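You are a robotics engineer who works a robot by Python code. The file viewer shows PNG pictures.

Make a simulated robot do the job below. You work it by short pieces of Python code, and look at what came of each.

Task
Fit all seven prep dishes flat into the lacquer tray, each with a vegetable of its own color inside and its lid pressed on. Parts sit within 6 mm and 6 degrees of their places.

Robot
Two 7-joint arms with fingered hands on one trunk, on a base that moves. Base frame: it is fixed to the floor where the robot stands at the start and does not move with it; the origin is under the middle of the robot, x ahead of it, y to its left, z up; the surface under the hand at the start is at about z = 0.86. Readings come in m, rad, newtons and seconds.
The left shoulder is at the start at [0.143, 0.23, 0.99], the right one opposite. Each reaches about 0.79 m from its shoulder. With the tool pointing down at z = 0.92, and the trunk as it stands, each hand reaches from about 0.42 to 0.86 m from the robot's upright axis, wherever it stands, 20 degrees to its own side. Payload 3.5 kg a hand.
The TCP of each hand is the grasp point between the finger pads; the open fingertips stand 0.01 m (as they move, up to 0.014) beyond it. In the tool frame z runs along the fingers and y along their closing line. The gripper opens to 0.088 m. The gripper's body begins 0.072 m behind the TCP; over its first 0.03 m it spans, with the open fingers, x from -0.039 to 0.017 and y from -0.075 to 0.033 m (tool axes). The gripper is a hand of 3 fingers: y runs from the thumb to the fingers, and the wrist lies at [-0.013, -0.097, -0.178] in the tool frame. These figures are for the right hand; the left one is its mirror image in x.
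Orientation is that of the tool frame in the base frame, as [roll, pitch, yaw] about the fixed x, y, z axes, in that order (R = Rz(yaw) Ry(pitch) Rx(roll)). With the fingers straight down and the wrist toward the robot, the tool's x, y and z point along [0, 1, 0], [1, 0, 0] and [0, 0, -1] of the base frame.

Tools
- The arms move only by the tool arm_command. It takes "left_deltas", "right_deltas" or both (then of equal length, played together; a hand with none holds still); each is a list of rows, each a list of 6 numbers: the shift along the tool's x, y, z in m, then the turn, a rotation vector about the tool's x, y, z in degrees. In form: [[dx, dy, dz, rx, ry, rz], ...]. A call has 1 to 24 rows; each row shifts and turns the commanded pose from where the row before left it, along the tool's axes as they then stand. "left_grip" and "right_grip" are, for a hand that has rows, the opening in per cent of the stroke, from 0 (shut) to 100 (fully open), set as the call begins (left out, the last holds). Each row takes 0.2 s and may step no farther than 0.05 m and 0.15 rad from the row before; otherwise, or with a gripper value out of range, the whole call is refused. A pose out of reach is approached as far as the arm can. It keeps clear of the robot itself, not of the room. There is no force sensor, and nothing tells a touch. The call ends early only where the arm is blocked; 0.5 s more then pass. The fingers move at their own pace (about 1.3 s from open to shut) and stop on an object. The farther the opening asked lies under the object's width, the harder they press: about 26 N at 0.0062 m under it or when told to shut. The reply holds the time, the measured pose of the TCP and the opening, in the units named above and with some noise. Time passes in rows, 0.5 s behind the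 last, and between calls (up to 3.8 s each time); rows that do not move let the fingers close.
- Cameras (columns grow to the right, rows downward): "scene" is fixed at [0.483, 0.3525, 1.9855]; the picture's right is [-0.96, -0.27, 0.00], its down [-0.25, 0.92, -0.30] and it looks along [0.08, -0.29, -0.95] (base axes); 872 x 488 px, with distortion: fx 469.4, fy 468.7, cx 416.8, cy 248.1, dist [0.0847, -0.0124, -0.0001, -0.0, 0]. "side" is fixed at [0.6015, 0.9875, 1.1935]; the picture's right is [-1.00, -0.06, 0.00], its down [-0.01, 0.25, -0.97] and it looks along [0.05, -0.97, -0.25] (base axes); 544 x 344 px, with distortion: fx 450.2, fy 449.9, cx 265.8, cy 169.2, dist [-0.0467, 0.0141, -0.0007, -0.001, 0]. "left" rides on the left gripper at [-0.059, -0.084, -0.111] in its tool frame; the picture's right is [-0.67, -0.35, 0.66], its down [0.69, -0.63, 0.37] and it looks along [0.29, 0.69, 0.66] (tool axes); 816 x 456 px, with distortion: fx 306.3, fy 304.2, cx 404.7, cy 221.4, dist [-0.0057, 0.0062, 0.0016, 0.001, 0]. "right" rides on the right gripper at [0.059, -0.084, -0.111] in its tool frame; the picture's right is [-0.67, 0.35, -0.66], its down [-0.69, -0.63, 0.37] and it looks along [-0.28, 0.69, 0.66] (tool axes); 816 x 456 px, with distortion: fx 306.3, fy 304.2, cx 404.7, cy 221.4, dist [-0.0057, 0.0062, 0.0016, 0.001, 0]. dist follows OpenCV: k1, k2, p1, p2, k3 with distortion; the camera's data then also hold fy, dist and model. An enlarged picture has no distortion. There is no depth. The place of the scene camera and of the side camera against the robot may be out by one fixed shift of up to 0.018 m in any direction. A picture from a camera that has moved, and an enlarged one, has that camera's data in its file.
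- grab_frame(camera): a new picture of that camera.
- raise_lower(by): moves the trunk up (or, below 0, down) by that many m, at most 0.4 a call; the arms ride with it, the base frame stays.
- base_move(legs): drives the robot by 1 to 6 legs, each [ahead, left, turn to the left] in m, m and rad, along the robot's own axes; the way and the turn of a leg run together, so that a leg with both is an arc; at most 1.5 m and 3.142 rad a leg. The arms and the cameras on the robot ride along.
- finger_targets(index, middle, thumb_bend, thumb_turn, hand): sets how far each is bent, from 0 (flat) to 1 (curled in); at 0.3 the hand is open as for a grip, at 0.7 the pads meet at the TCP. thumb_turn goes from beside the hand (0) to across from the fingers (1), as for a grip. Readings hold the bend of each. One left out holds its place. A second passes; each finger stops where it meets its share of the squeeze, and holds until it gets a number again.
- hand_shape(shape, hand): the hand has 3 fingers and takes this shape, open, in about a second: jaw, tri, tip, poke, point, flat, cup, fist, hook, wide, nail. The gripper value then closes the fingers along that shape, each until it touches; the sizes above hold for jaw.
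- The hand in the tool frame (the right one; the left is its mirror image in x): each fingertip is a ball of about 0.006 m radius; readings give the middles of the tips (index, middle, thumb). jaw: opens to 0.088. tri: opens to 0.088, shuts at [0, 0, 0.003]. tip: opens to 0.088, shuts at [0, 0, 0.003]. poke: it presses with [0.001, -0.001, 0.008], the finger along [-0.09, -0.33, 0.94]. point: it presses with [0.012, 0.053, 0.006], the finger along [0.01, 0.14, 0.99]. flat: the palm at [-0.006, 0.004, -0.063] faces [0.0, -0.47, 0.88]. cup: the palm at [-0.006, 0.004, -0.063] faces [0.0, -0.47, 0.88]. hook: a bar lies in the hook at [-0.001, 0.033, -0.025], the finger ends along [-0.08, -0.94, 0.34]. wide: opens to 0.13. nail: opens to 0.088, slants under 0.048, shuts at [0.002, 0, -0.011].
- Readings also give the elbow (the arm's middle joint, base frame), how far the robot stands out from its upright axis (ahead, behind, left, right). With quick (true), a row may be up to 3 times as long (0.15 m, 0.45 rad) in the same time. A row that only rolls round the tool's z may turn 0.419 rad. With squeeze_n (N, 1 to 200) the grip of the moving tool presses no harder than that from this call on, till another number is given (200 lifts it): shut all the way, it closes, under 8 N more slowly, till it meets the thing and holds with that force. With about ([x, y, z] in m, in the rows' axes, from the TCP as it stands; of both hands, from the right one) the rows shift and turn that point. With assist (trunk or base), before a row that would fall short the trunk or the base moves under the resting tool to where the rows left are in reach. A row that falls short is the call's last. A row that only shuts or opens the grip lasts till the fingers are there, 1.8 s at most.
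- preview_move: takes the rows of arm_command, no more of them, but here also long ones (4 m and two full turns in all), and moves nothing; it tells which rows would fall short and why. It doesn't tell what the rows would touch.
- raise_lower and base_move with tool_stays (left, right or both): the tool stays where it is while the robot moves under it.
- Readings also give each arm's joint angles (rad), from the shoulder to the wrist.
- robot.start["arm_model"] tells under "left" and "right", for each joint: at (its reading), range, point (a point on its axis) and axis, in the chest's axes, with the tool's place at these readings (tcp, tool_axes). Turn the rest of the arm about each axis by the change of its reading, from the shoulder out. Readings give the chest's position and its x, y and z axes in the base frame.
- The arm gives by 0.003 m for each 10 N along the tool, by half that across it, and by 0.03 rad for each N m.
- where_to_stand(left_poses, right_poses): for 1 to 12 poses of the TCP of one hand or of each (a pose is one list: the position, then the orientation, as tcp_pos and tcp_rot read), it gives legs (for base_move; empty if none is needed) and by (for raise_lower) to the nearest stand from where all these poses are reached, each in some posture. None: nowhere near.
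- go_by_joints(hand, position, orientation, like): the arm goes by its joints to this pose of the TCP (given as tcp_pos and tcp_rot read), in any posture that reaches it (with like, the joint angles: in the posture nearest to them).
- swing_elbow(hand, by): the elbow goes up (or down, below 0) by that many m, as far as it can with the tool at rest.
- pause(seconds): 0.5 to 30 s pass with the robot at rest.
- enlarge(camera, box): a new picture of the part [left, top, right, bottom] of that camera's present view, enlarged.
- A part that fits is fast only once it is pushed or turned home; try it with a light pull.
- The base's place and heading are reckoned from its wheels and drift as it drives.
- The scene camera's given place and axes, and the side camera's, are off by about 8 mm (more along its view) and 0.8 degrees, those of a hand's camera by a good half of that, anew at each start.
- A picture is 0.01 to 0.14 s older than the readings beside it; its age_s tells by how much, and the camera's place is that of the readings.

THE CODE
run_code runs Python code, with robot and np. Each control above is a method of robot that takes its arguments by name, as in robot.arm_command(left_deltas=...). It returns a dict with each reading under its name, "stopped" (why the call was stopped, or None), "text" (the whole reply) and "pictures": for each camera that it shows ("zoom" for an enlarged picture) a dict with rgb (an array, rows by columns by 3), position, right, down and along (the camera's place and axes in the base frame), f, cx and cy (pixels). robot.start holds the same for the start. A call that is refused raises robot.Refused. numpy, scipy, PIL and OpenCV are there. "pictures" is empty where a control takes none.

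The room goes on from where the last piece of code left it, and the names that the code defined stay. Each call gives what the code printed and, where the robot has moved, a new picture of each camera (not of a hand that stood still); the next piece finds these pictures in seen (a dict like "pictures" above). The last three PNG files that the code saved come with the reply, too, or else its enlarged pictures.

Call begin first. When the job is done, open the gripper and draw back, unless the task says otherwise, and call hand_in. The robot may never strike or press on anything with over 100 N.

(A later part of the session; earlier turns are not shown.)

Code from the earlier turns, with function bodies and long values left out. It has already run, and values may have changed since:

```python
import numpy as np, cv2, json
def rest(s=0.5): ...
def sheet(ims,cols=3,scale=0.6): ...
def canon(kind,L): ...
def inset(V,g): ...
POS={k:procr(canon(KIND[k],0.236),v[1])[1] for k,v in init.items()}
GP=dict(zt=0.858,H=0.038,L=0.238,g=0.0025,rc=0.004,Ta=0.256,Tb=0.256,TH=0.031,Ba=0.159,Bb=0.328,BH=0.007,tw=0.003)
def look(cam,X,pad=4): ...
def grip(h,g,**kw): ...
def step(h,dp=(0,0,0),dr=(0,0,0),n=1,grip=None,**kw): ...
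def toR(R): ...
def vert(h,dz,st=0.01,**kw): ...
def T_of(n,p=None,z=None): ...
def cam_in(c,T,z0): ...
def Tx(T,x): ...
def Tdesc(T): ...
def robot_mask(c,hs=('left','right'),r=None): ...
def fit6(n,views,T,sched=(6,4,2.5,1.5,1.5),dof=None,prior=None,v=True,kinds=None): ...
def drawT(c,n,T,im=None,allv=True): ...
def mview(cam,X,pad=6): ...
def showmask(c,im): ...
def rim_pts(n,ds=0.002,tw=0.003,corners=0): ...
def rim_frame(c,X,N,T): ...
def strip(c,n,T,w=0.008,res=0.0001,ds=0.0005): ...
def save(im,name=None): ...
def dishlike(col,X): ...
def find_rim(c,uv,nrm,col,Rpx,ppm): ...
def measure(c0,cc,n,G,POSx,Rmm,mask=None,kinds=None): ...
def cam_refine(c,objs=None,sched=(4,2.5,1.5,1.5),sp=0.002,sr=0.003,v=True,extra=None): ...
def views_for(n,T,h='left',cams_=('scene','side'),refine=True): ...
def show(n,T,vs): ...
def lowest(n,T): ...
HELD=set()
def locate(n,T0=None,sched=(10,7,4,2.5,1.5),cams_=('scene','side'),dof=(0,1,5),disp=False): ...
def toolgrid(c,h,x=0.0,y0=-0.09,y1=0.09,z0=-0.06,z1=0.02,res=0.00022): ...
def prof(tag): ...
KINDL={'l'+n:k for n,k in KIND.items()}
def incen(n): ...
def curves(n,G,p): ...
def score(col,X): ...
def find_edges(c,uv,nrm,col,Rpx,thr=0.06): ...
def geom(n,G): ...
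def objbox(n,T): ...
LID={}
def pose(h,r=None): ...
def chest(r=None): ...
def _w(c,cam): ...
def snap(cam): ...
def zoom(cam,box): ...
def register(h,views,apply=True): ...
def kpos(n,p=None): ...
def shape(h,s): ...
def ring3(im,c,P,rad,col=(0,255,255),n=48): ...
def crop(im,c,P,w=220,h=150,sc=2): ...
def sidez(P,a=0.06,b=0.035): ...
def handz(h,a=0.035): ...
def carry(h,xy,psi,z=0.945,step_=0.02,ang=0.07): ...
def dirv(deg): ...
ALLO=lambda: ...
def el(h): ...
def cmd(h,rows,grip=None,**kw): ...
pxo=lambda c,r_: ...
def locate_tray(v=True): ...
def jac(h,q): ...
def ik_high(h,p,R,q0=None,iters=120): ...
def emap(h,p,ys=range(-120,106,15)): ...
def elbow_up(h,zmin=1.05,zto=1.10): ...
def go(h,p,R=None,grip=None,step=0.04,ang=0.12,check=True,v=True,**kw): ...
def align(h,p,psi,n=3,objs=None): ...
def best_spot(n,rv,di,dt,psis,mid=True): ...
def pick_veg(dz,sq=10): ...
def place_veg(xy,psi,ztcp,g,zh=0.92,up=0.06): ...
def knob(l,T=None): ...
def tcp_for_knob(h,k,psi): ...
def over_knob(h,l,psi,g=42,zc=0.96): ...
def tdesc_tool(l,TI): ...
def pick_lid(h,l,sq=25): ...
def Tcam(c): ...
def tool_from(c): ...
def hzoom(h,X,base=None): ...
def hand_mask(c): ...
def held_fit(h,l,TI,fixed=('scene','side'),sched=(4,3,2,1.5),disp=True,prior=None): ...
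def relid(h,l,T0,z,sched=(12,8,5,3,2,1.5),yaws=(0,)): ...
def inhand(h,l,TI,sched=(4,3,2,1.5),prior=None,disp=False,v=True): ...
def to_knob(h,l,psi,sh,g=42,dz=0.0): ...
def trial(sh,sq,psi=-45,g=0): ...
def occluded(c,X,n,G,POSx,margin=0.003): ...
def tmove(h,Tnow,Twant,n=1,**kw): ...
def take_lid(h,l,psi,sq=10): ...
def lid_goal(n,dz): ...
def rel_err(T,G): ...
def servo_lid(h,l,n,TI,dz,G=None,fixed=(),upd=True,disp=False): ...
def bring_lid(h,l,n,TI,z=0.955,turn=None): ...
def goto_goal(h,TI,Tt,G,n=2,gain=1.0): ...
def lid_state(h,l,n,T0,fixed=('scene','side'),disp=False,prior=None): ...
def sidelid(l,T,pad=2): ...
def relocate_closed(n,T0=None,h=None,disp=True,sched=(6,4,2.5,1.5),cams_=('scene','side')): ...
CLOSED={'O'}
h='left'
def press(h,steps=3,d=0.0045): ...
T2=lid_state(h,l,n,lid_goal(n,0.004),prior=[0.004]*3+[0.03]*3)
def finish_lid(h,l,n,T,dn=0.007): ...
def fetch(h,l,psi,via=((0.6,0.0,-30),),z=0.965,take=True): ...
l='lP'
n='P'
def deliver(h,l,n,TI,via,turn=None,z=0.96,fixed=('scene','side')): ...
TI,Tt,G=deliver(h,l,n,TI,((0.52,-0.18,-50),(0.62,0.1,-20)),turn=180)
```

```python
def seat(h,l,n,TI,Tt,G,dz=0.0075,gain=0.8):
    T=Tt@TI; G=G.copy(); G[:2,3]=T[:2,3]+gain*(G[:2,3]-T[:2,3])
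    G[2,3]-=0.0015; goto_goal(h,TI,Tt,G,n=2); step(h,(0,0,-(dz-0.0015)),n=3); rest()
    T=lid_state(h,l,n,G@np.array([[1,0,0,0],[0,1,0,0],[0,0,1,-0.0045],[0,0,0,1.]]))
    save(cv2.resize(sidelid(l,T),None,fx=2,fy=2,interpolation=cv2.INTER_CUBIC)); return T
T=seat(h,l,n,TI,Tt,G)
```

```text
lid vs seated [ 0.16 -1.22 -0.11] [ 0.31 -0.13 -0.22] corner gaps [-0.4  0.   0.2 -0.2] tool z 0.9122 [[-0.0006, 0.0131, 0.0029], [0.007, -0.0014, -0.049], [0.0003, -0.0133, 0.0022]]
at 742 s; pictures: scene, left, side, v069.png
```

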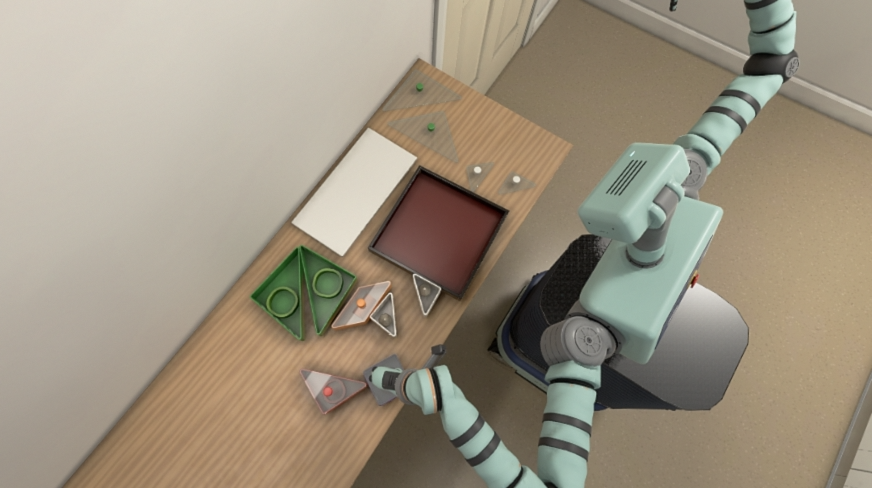

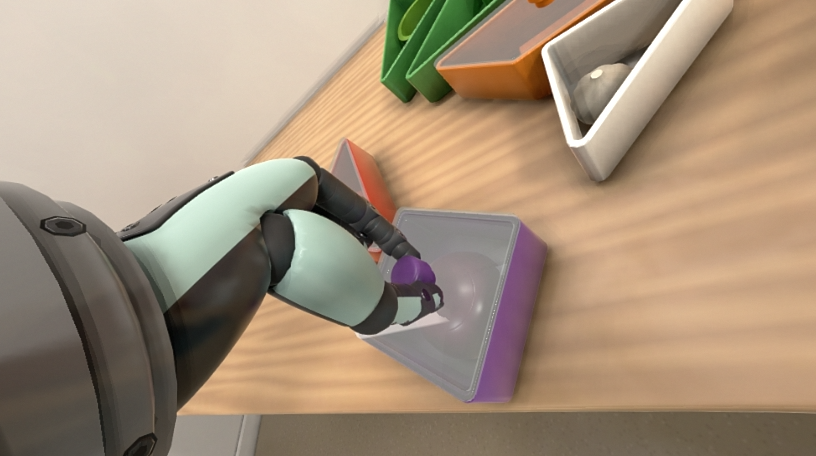

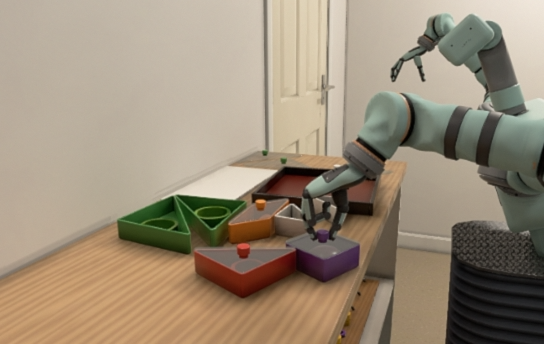

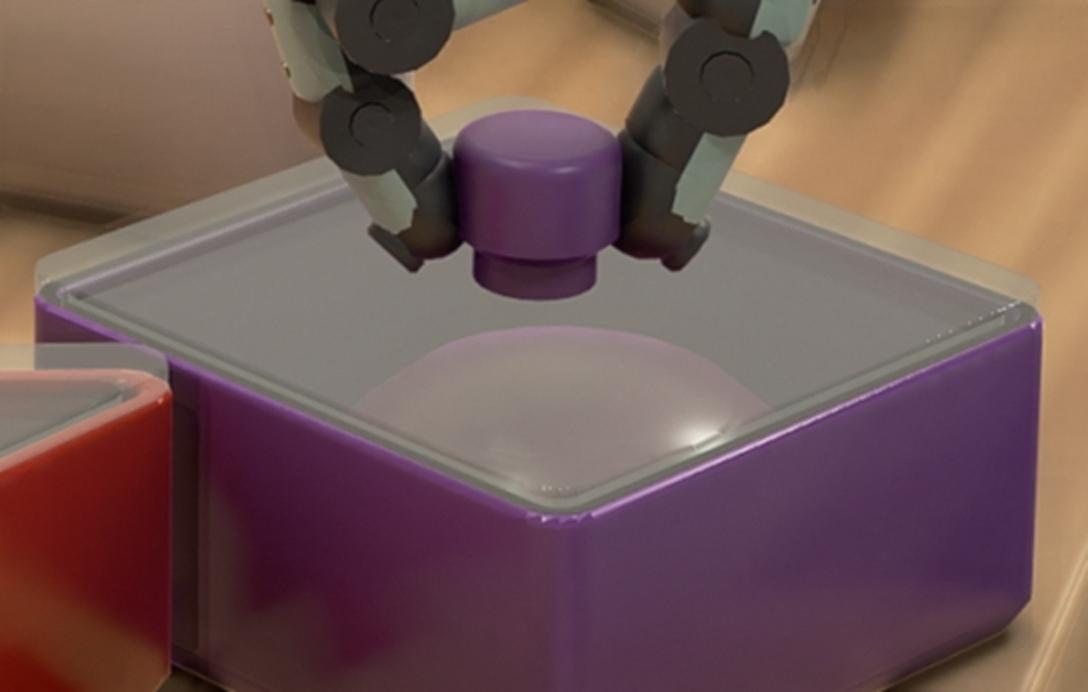

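```python
def press_test(h,l,n,T):
    press(h)
    T=lid_state(h,l,n,T); box=np.vstack([objbox(l,T),objbox(l,T)-[0,0,0.045]]); a=look('side',box,2)['rgb']; a2=snap(h)['rgb']
    step(h,(0,0,0.006),n=3); rest(1.0); T0=T.copy(); T0[2,3]+=0.004
    T2=lid_state(h,l,n,T0,prior=[0.004]*3+[0.03]*3); b=look('side',box,2)['rgb']; b2=snap(h)['rgb']
    save(sheet([cv2.resize(a,None,fx=1.5,fy=1.5),cv2.resize(b,None,fx=1.5,fy=1.5),a2,b2],2,1)); return T2
T2=press_test(h,l,n,T)
```

```text
press 0 z moved 1.4 of 4.5 None [[-0.0006, 0.0131, 0.0029], [0.007, -0.0014, -0.049], [0.0003, -0.0133, 0.0022]] 0.0156
  press 1 z moved 1.9 of 9.0 None [[-0.0006, 0.0131, 0.0029], [0.007, -0.0014, -0.049], [-0.0013, -0.0118, 0.002]] 0.0166
  press 2 z moved 1.3 of 13.5 None [[-0.0006, 0.0131, 0.0029], [0.007, -0.0014, -0.049], [-0.0013, -0.0118, 0.002]] 0.0181
  held: z moved 1.4
  back: -0.4
  lid vs seated [ 0.27  0.1  -0.12] [-0.28 -0.17 -5.22] corner gaps [ 0.1  0.1 -0.4 -0.3] tool z 0.9123 [[-0.0017, 0.0138, 0.0032], [0.0071, -0.0022, -0.0474], [-0.0005, -0.013, 0.0022]]
  lid vs seated [ 1.49 -1.59  5.04] [-2.68 -0.16 -1.45] corner gaps [7.6 5.3 2.5 4.8] tool z 0.9183 [[-0.0017, 0.0138, 0.0032], [0.0071, -0.0022, -0.0474], [-0.0029, -0.0127, 0.0012]]
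at 752 s; pictures: scene, left, side, v070.png
```

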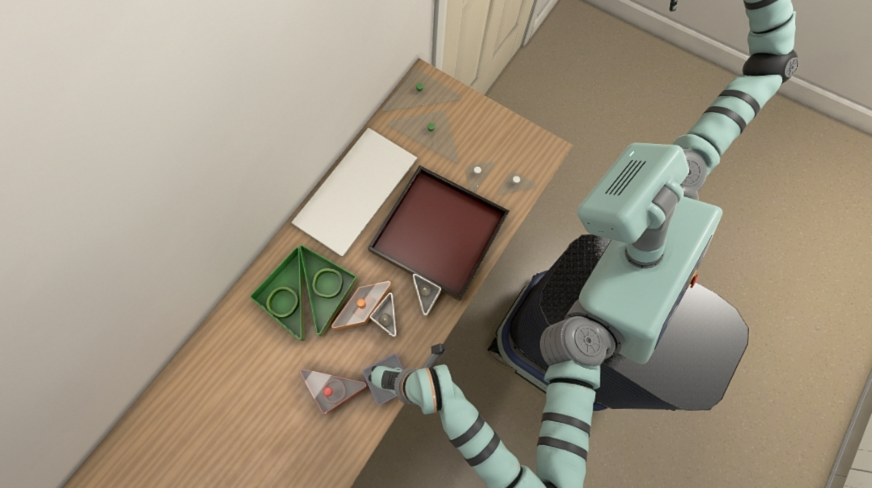

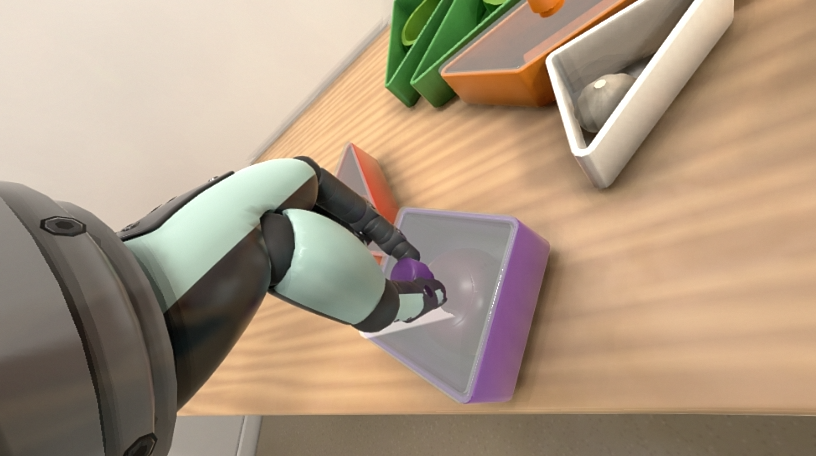

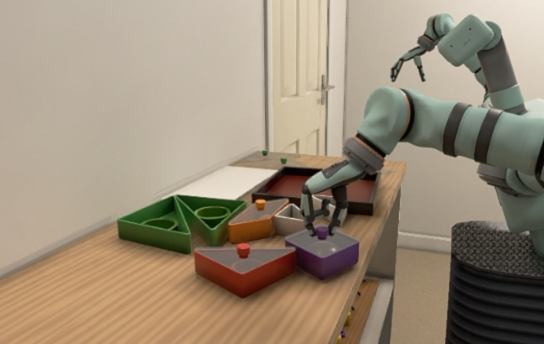

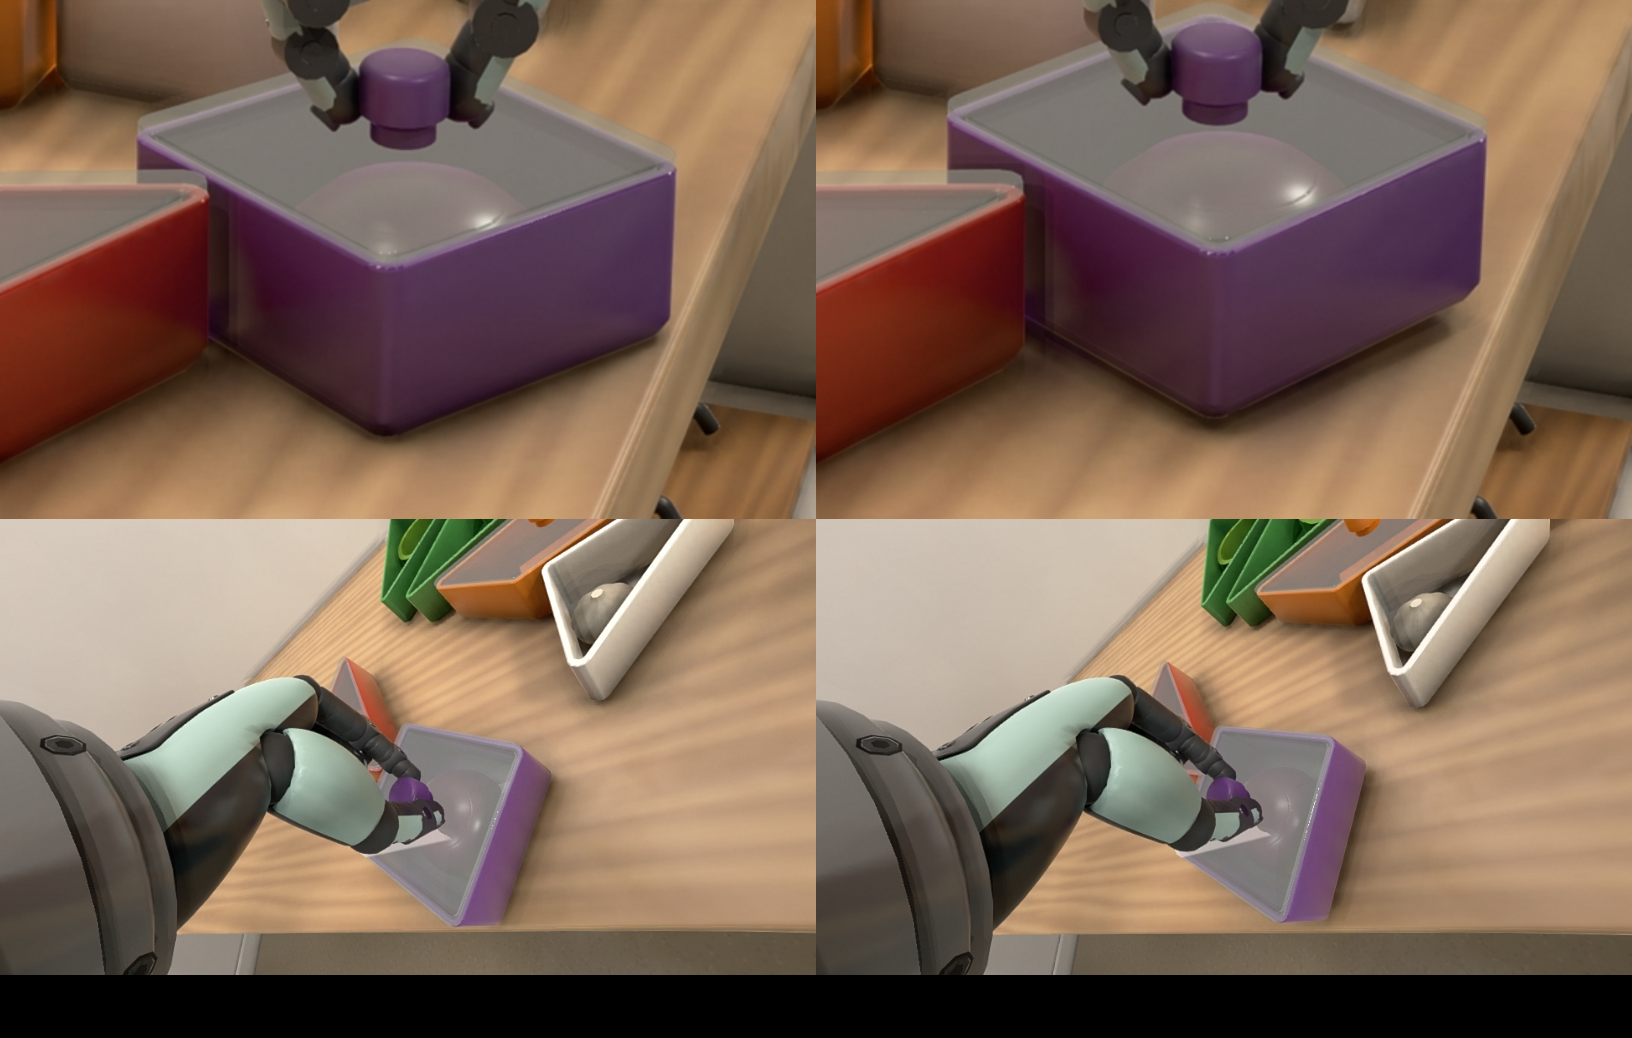

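```python
T=finish_lid(h,l,n,T2)
ALLO=lambda:[k for k in POS if k not in HELD and k not in CLOSED]
print(POS['P'],np.degrees(POS['P'][2]))
for k in ['W1','W2']: print(k,np.degrees(POS[k][2]))
print(emap(h,[0.54,-0.03,0.885],range(-135,91,15)))
print(emap(h,[0.58,-0.08,0.885],range(-135,91,15)))
print(emap(h,[0.62,0.0,0.885],range(-135,91,15)))
```

```text
fit lP xyz=[0.5591, 0.3394, 0.9] th=41.77 tiltvec=[0.0, 0.0] n [74, 32, 90] med 0.80 sd [0.12 0.12 0.  ] [0.   0.   0.26]
[0.55912154 0.33940737 0.72897177] 41.7670057159947
W1 -68.29160604188043
W2 121.07588647437024
-135:1.02 -120:1.08 -105:1.12 -90:1.12 -75:1.12 -60:1.12 -45:1.12 -30:1.12 -15:1.12 0:1.13 15:1.12 30:1.16 45:1.22
-135:1.01 -120:1.06 -105:1.11 -90:1.12 -75:1.12 -60:1.12 -45:1.12 -30:1.12 -15:1.13 0:1.12 15:1.12 30:1.12 45:1.18 60:1.19
-120:1.02 -105:1.08 -90:1.12 -75:1.12 -60:1.12 -45:1.12 -30:1.12 -15:1.12 0:1.12 15:1.12 30:1.12 45:1.13 60:1.18
at 757 s; pictures: scene, left, side, v071.png
```

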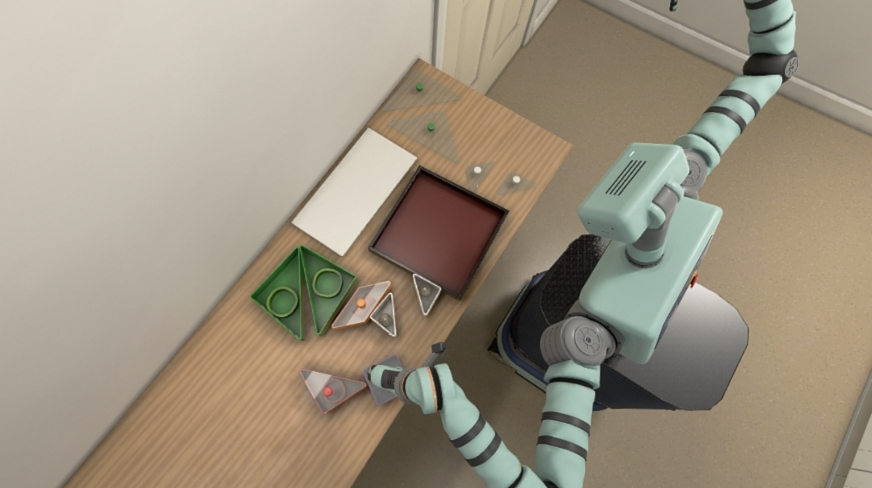

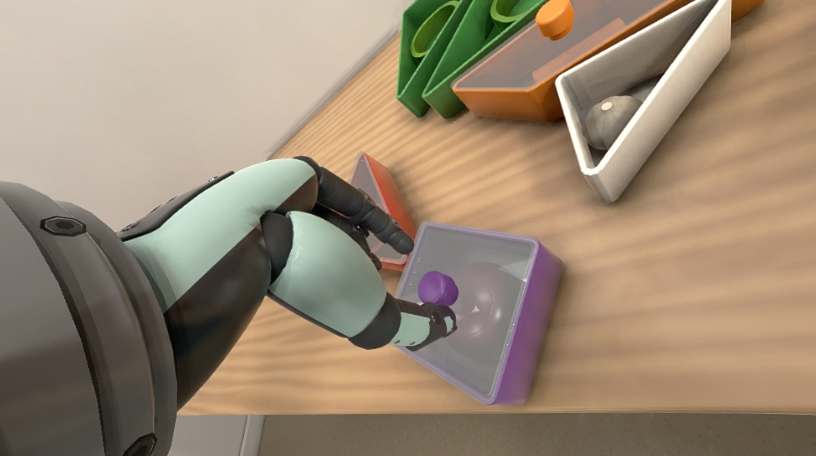

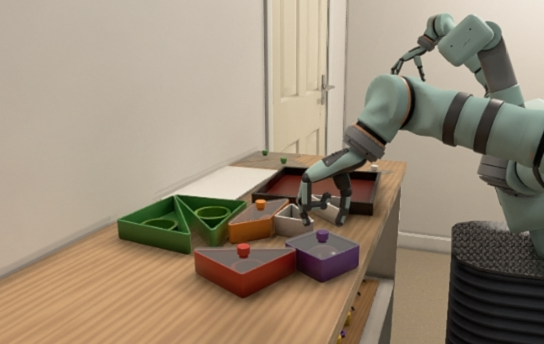

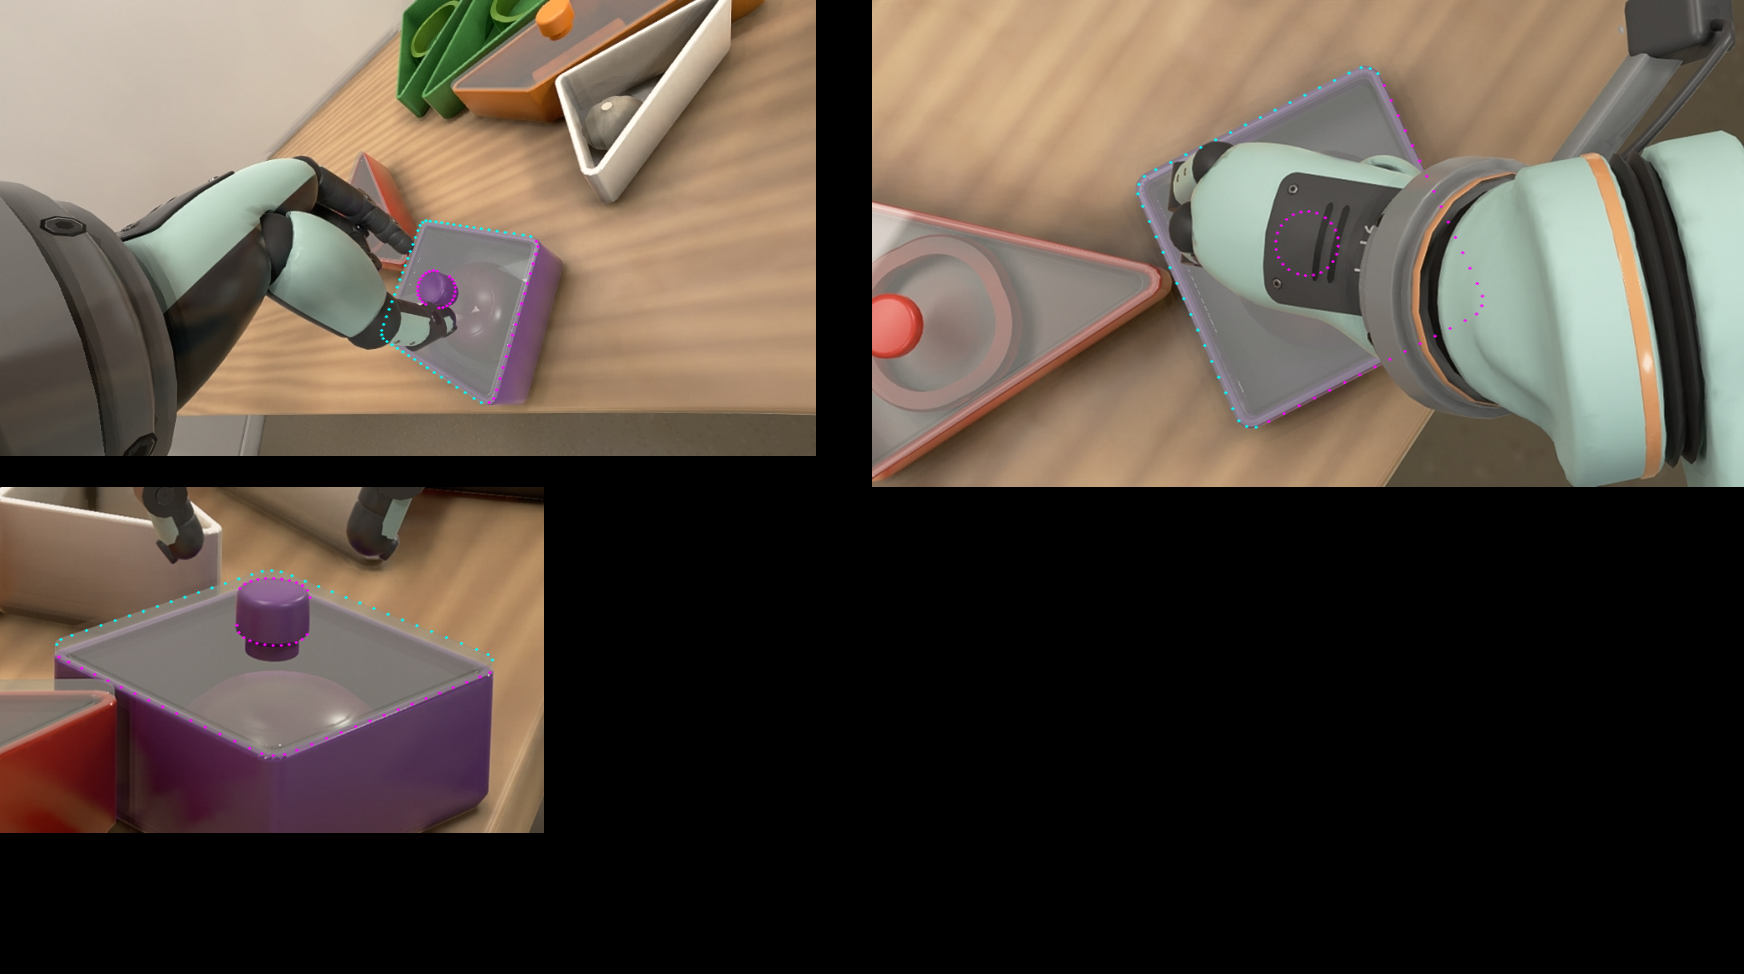

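```python
l='lW1'; n='W1'
TI=fetch(h,l,-70,via=((0.6,0.05,-30),))
```

```text
t=764.5 left p=[0.4833, -0.223, 0.9415] yaw=-70.03 zt=[-0.001, 0.002, -1.0] w=0.0353 stop=None err [-2.2, -0.4, 1.2] [0.14, 0.05, -0.03] elbow z 1.0934
elbow=[0.4882, 0.1602, 1.0934] q=[2.187, 0.838, -1.295, 1.785, 1.922, -1.286, 0.99]
cam left n 70 med 0.30 true-minus-read at TCP (mm) [-1.  -0.4 -1. ] rot [-0.01  0.04  0.01] sd [0.4 0.4 0.3 1.7 1.5 1.2]
relid lW1 67 xyz=[0.4808, -0.2192, 0.8653] th=-110.35 tiltvec=[0.0, 0.0]
last correction [0.4 0.7 0. ]
    knob base in tool [0.4, -2.2, 11.7] normal tilt(deg) [0.02, 0.06] yaw -40.50 [[-0.0001, 0.0241, 0.0038], [0.0068, -0.0029, -0.0407], [0.0, -0.0249, 0.0028]] 0.0353
    knob base in tool [0.5, -0.5, 11.8] normal tilt(deg) [-0.2, 0.51] yaw -39.87 [[-0.0008, 0.0139, 0.0016], [0.0073, -0.0032, -0.0442], [-0.0009, -0.0131, 0.002]] 0.0205
    knob base in tool [1.0, -0.5, 12.6] normal tilt(deg) [0.44, 0.37] yaw -39.45 [[-0.001, 0.0145, 0.0032], [0.0071, -0.0033, -0.047], [-0.0009, -0.0131, 0.002]] 0.0194
    knob base in tool [0.9, -0.4, 12.4] normal tilt(deg) [0.83, 0.01] yaw -39.10 [[-0.001, 0.0145, 0.0032], [0.0071, -0.0033, -0.047], [-0.0009, -0.0131, 0.002]] 0.0194
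at 774 s; pictures: scene, left, side, v072.png, v073.png
```

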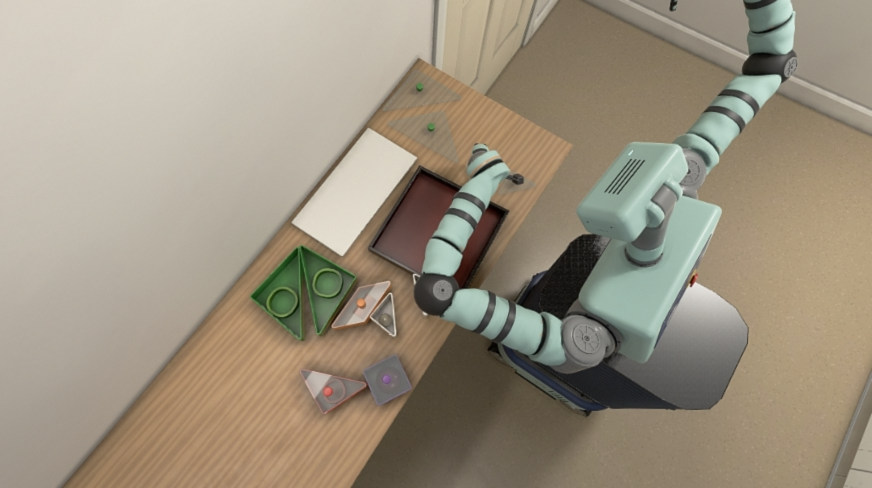

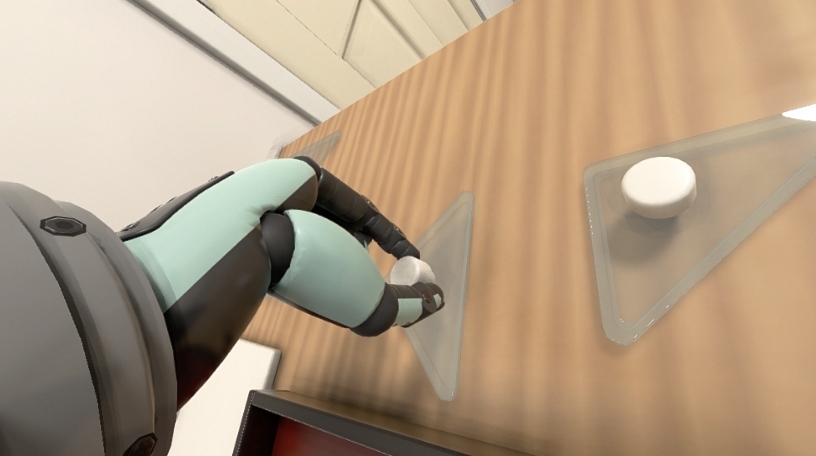

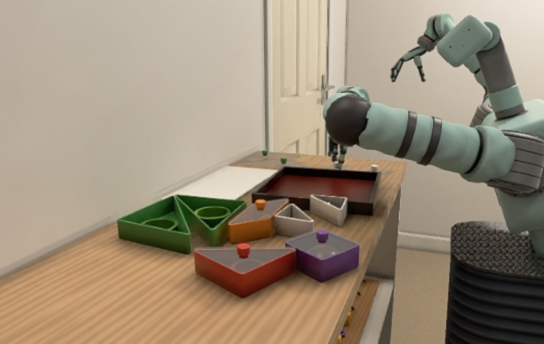

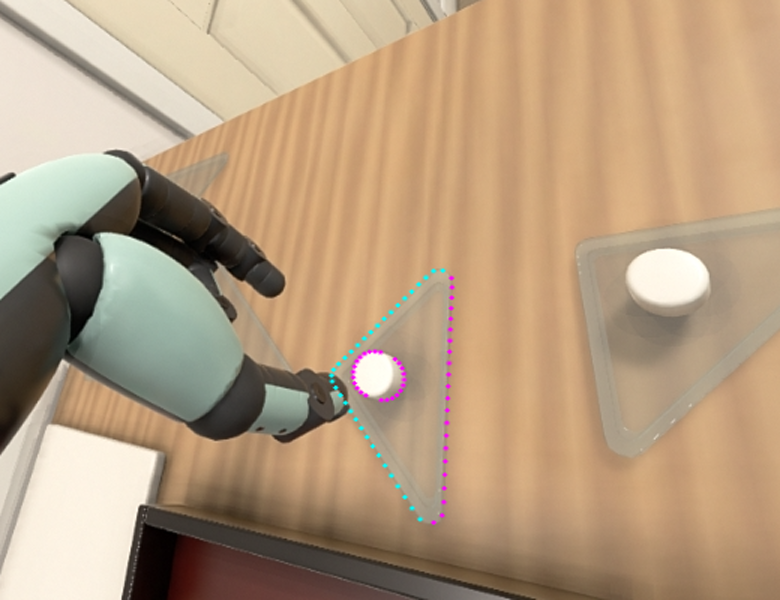

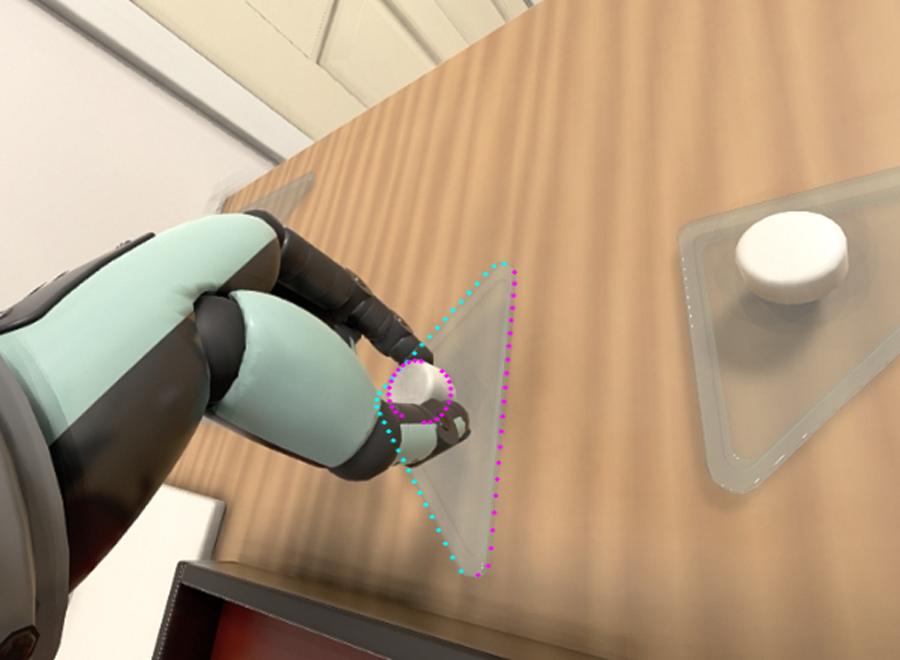

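```python
TI,Tt,G=deliver(h,l,n,TI,((0.6,0.0,-45),))
```

```text
knob base in tool [0.5, -1.4, 10.9] normal tilt(deg) [0.64, 1.01] yaw -39.78 [[-0.001, 0.0145, 0.0032], [0.0071, -0.0033, -0.047], [-0.0009, -0.0131, 0.002]] 0.0194
t=785.6 left p=[0.6101, 0.2035, 0.9332] yaw=-28.68 zt=[-0.022, -0.004, -1.0] w=0.0194 stop=None elbow=[0.3124, 0.4461, 1.0766] q=[1.92, 2.026, -1.307, 2.023, 2.112, -1.257, 0.677]
    knob base in tool [0.8, -0.6, 11.9] normal tilt(deg) [1.09, 0.44] yaw -39.34 [[-0.001, 0.0145, 0.0032], [0.0071, -0.0033, -0.047], [-0.0009, -0.0131, 0.002]] 0.0194
cam left n 218 med 0.36 true-minus-read at TCP (mm) [-0.1  0.  -0.4] rot [0.01 0.07 0.  ] sd [0.2 0.2 0.2 1.  1.1 0.9]
  dish seen vs known [-0.01  0.01  0.  ] [0.   0.   0.01]
fit lW1 xyz=[0.6062, 0.2022, 0.922] th=-67.70 tiltvec=[0.39, 0.47] n [40, 8, 38] med 0.33 sd [0.16 0.2  0.12] [0.27 0.27 0.21]
    knob base in tool [0.9, -0.6, 12.0] normal tilt(deg) [1.01, 0.33] yaw -39.19
  lid minus goal [ 3.01 -1.43 10.94] [0.39 0.47 0.58]
cam left n 214 med 0.37 true-minus-read at TCP (mm) [ 0.4  0.7 -0.8] rot [-0.    0.   -0.15] sd [0.2 0.2 0.2 1.  1.1 0.9]
  dish seen vs known [ 0.13 -0.26  0.  ] [ 0.    0.   -0.06]
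fit lW1 xyz=[0.6024, 0.203, 0.9106] th=-68.30 tiltvec=[0.04, 0.14] n [44, 10, 38] med 0.41 sd [0.15 0.2  0.14] [0.27 0.27 0.22]
    knob base in tool [0.9, -0.9, 11.9] normal tilt(deg) [0.88, 0.16] yaw -39.02
  lid minus goal [-0.95 -0.36  3.54] [0.04 0.14 0.05]
cam left n 209 med 0.35 true-minus-read at TCP (mm) [-0.5 -0.9  0.6] rot [-0.05 -0.06 -0.  ] sd [0.2 0.2 0.2 1.  1.1 1. ]
  dish seen vs known [ 0.02 -0.02  0.  ] [ 0.    0.   -0.01]
fit lW1 xyz=[0.604, 0.2033, 0.9066] th=-68.15 tiltvec=[0.14, -0.16] n [39, 11, 44] med 0.31 sd [0.15 0.2  0.12] [0.27 0.26 0.22]
    knob base in tool [0.9, -0.7, 12.1] normal tilt(deg) [0.81, 0.12] yaw -39.07
  lid minus goal [ 0.79 -0.33 -0.47] [ 0.14 -0.16  0.16]
at 789 s; pictures: scene, left, side, v074.png, v075.png
```

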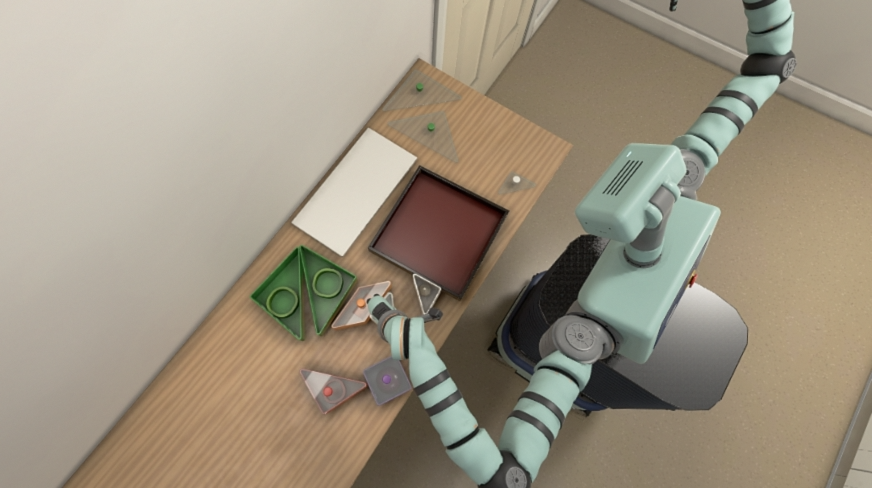

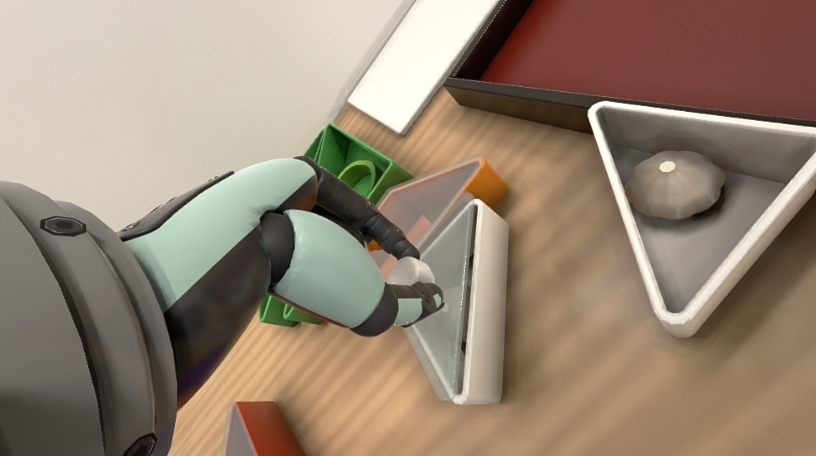

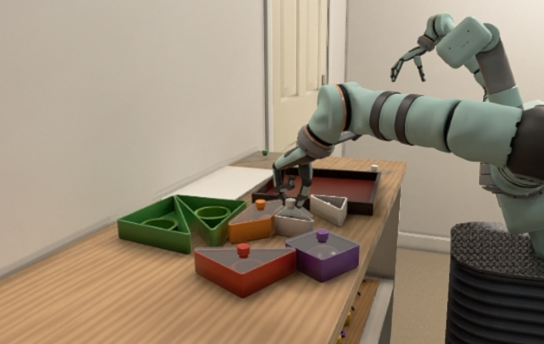

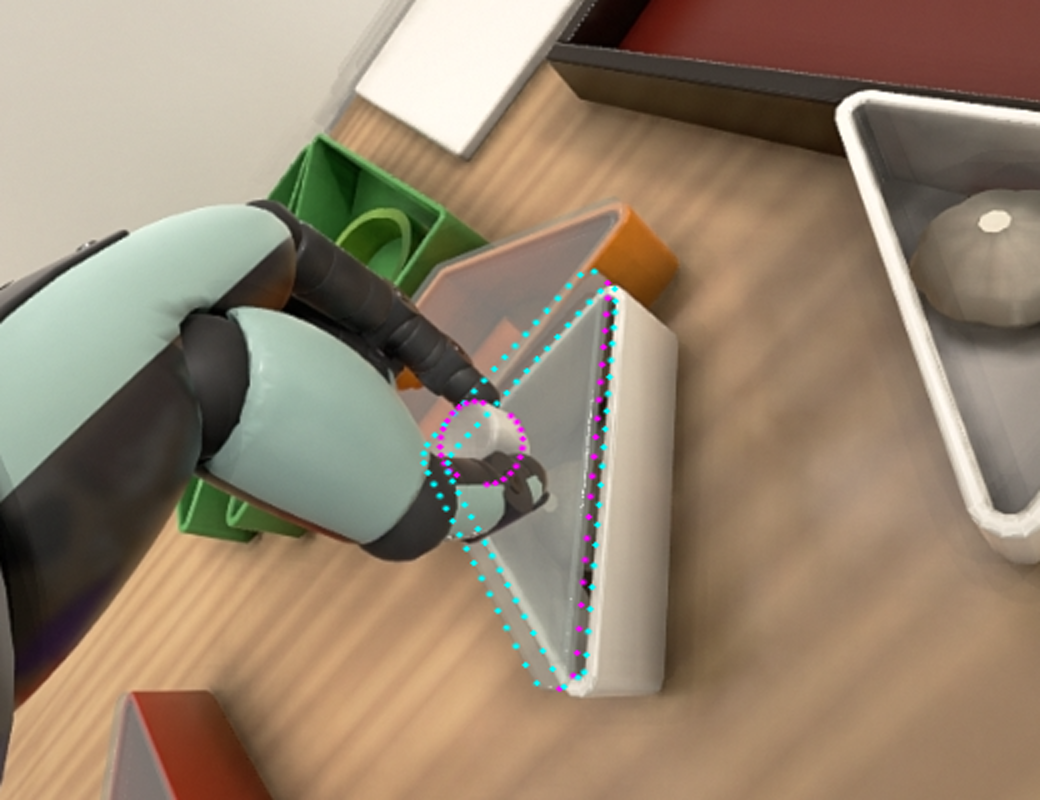

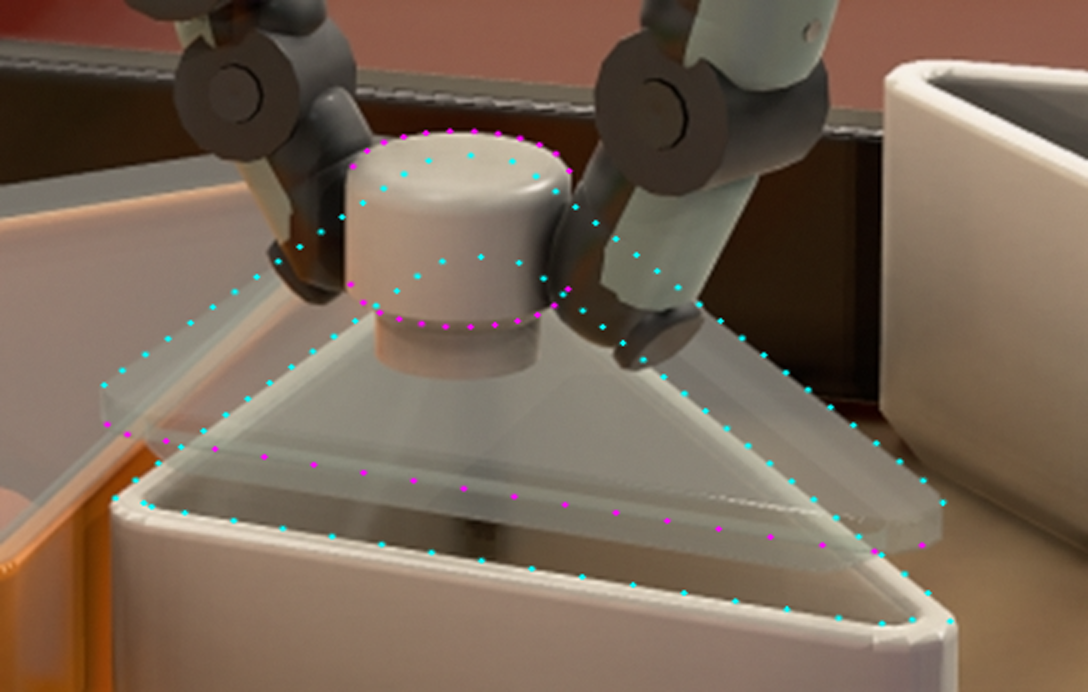

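```python
def seat_ok(l,n,T):
    G=lid_goal(n,0); V=inset(canon(KINDL[l],GP['L']),0.003); zc=(np.c_[V,np.zeros(len(V))]@T[:3,:3].T+T[:3,3])[:,2]-G[2,3]
    return zc.max()<0.0018
T=seat(h,l,n,TI,Tt,G)
if seat_ok(l,n,T): T2=press_test(h,l,n,T)
```

```text
lid vs seated [-0.25  0.13 -0.07] [-1.35  0.34 -0.01] corner gaps [-0.9  1.2 -0.6] tool z 0.9119 [[-0.0015, 0.0142, 0.0019], [0.0071, -0.0033, -0.047], [-0.0009, -0.0131, 0.002]]
  press 0 z moved 1.1 of 4.5 None [[-0.0008, 0.0145, 0.0029], [0.0071, -0.0025, -0.0476], [-0.0009, -0.0131, 0.002]] 0.0183
  press 1 z moved 1.4 of 9.0 None [[0.0001, 0.0127, 0.003], [0.0078, -0.0019, -0.0497], [-0.0015, -0.0121, 0.002]] 0.0183
  press 2 z moved 1.5 of 13.5 None [[0.0001, 0.0127, 0.003], [0.0078, -0.0019, -0.0497], [0.0008, -0.012, 0.0021]] 0.0179
  held: z moved 1.5
  back: 0.7
  lid vs seated [-0.12  1.07 -0.03] [-1.7   0.61 -1.75] corner gaps [-0.9  1.6 -0.8] tool z 0.9116 [[0.0001, 0.0127, 0.003], [0.0069, -0.0024, -0.0481], [0.0005, -0.0128, 0.0019]]
  lid vs seated [-0.03  1.41  5.07] [-0.63  0.92 -1.83] corner gaps [5.1 5.6 4.4] tool z 0.9171 [[0.0001, 0.0127, 0.003], [0.0069, -0.0024, -0.0481], [0.0005, -0.0128, 0.0019]]
at 798 s; pictures: scene, side, v076.png, v077.png
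```

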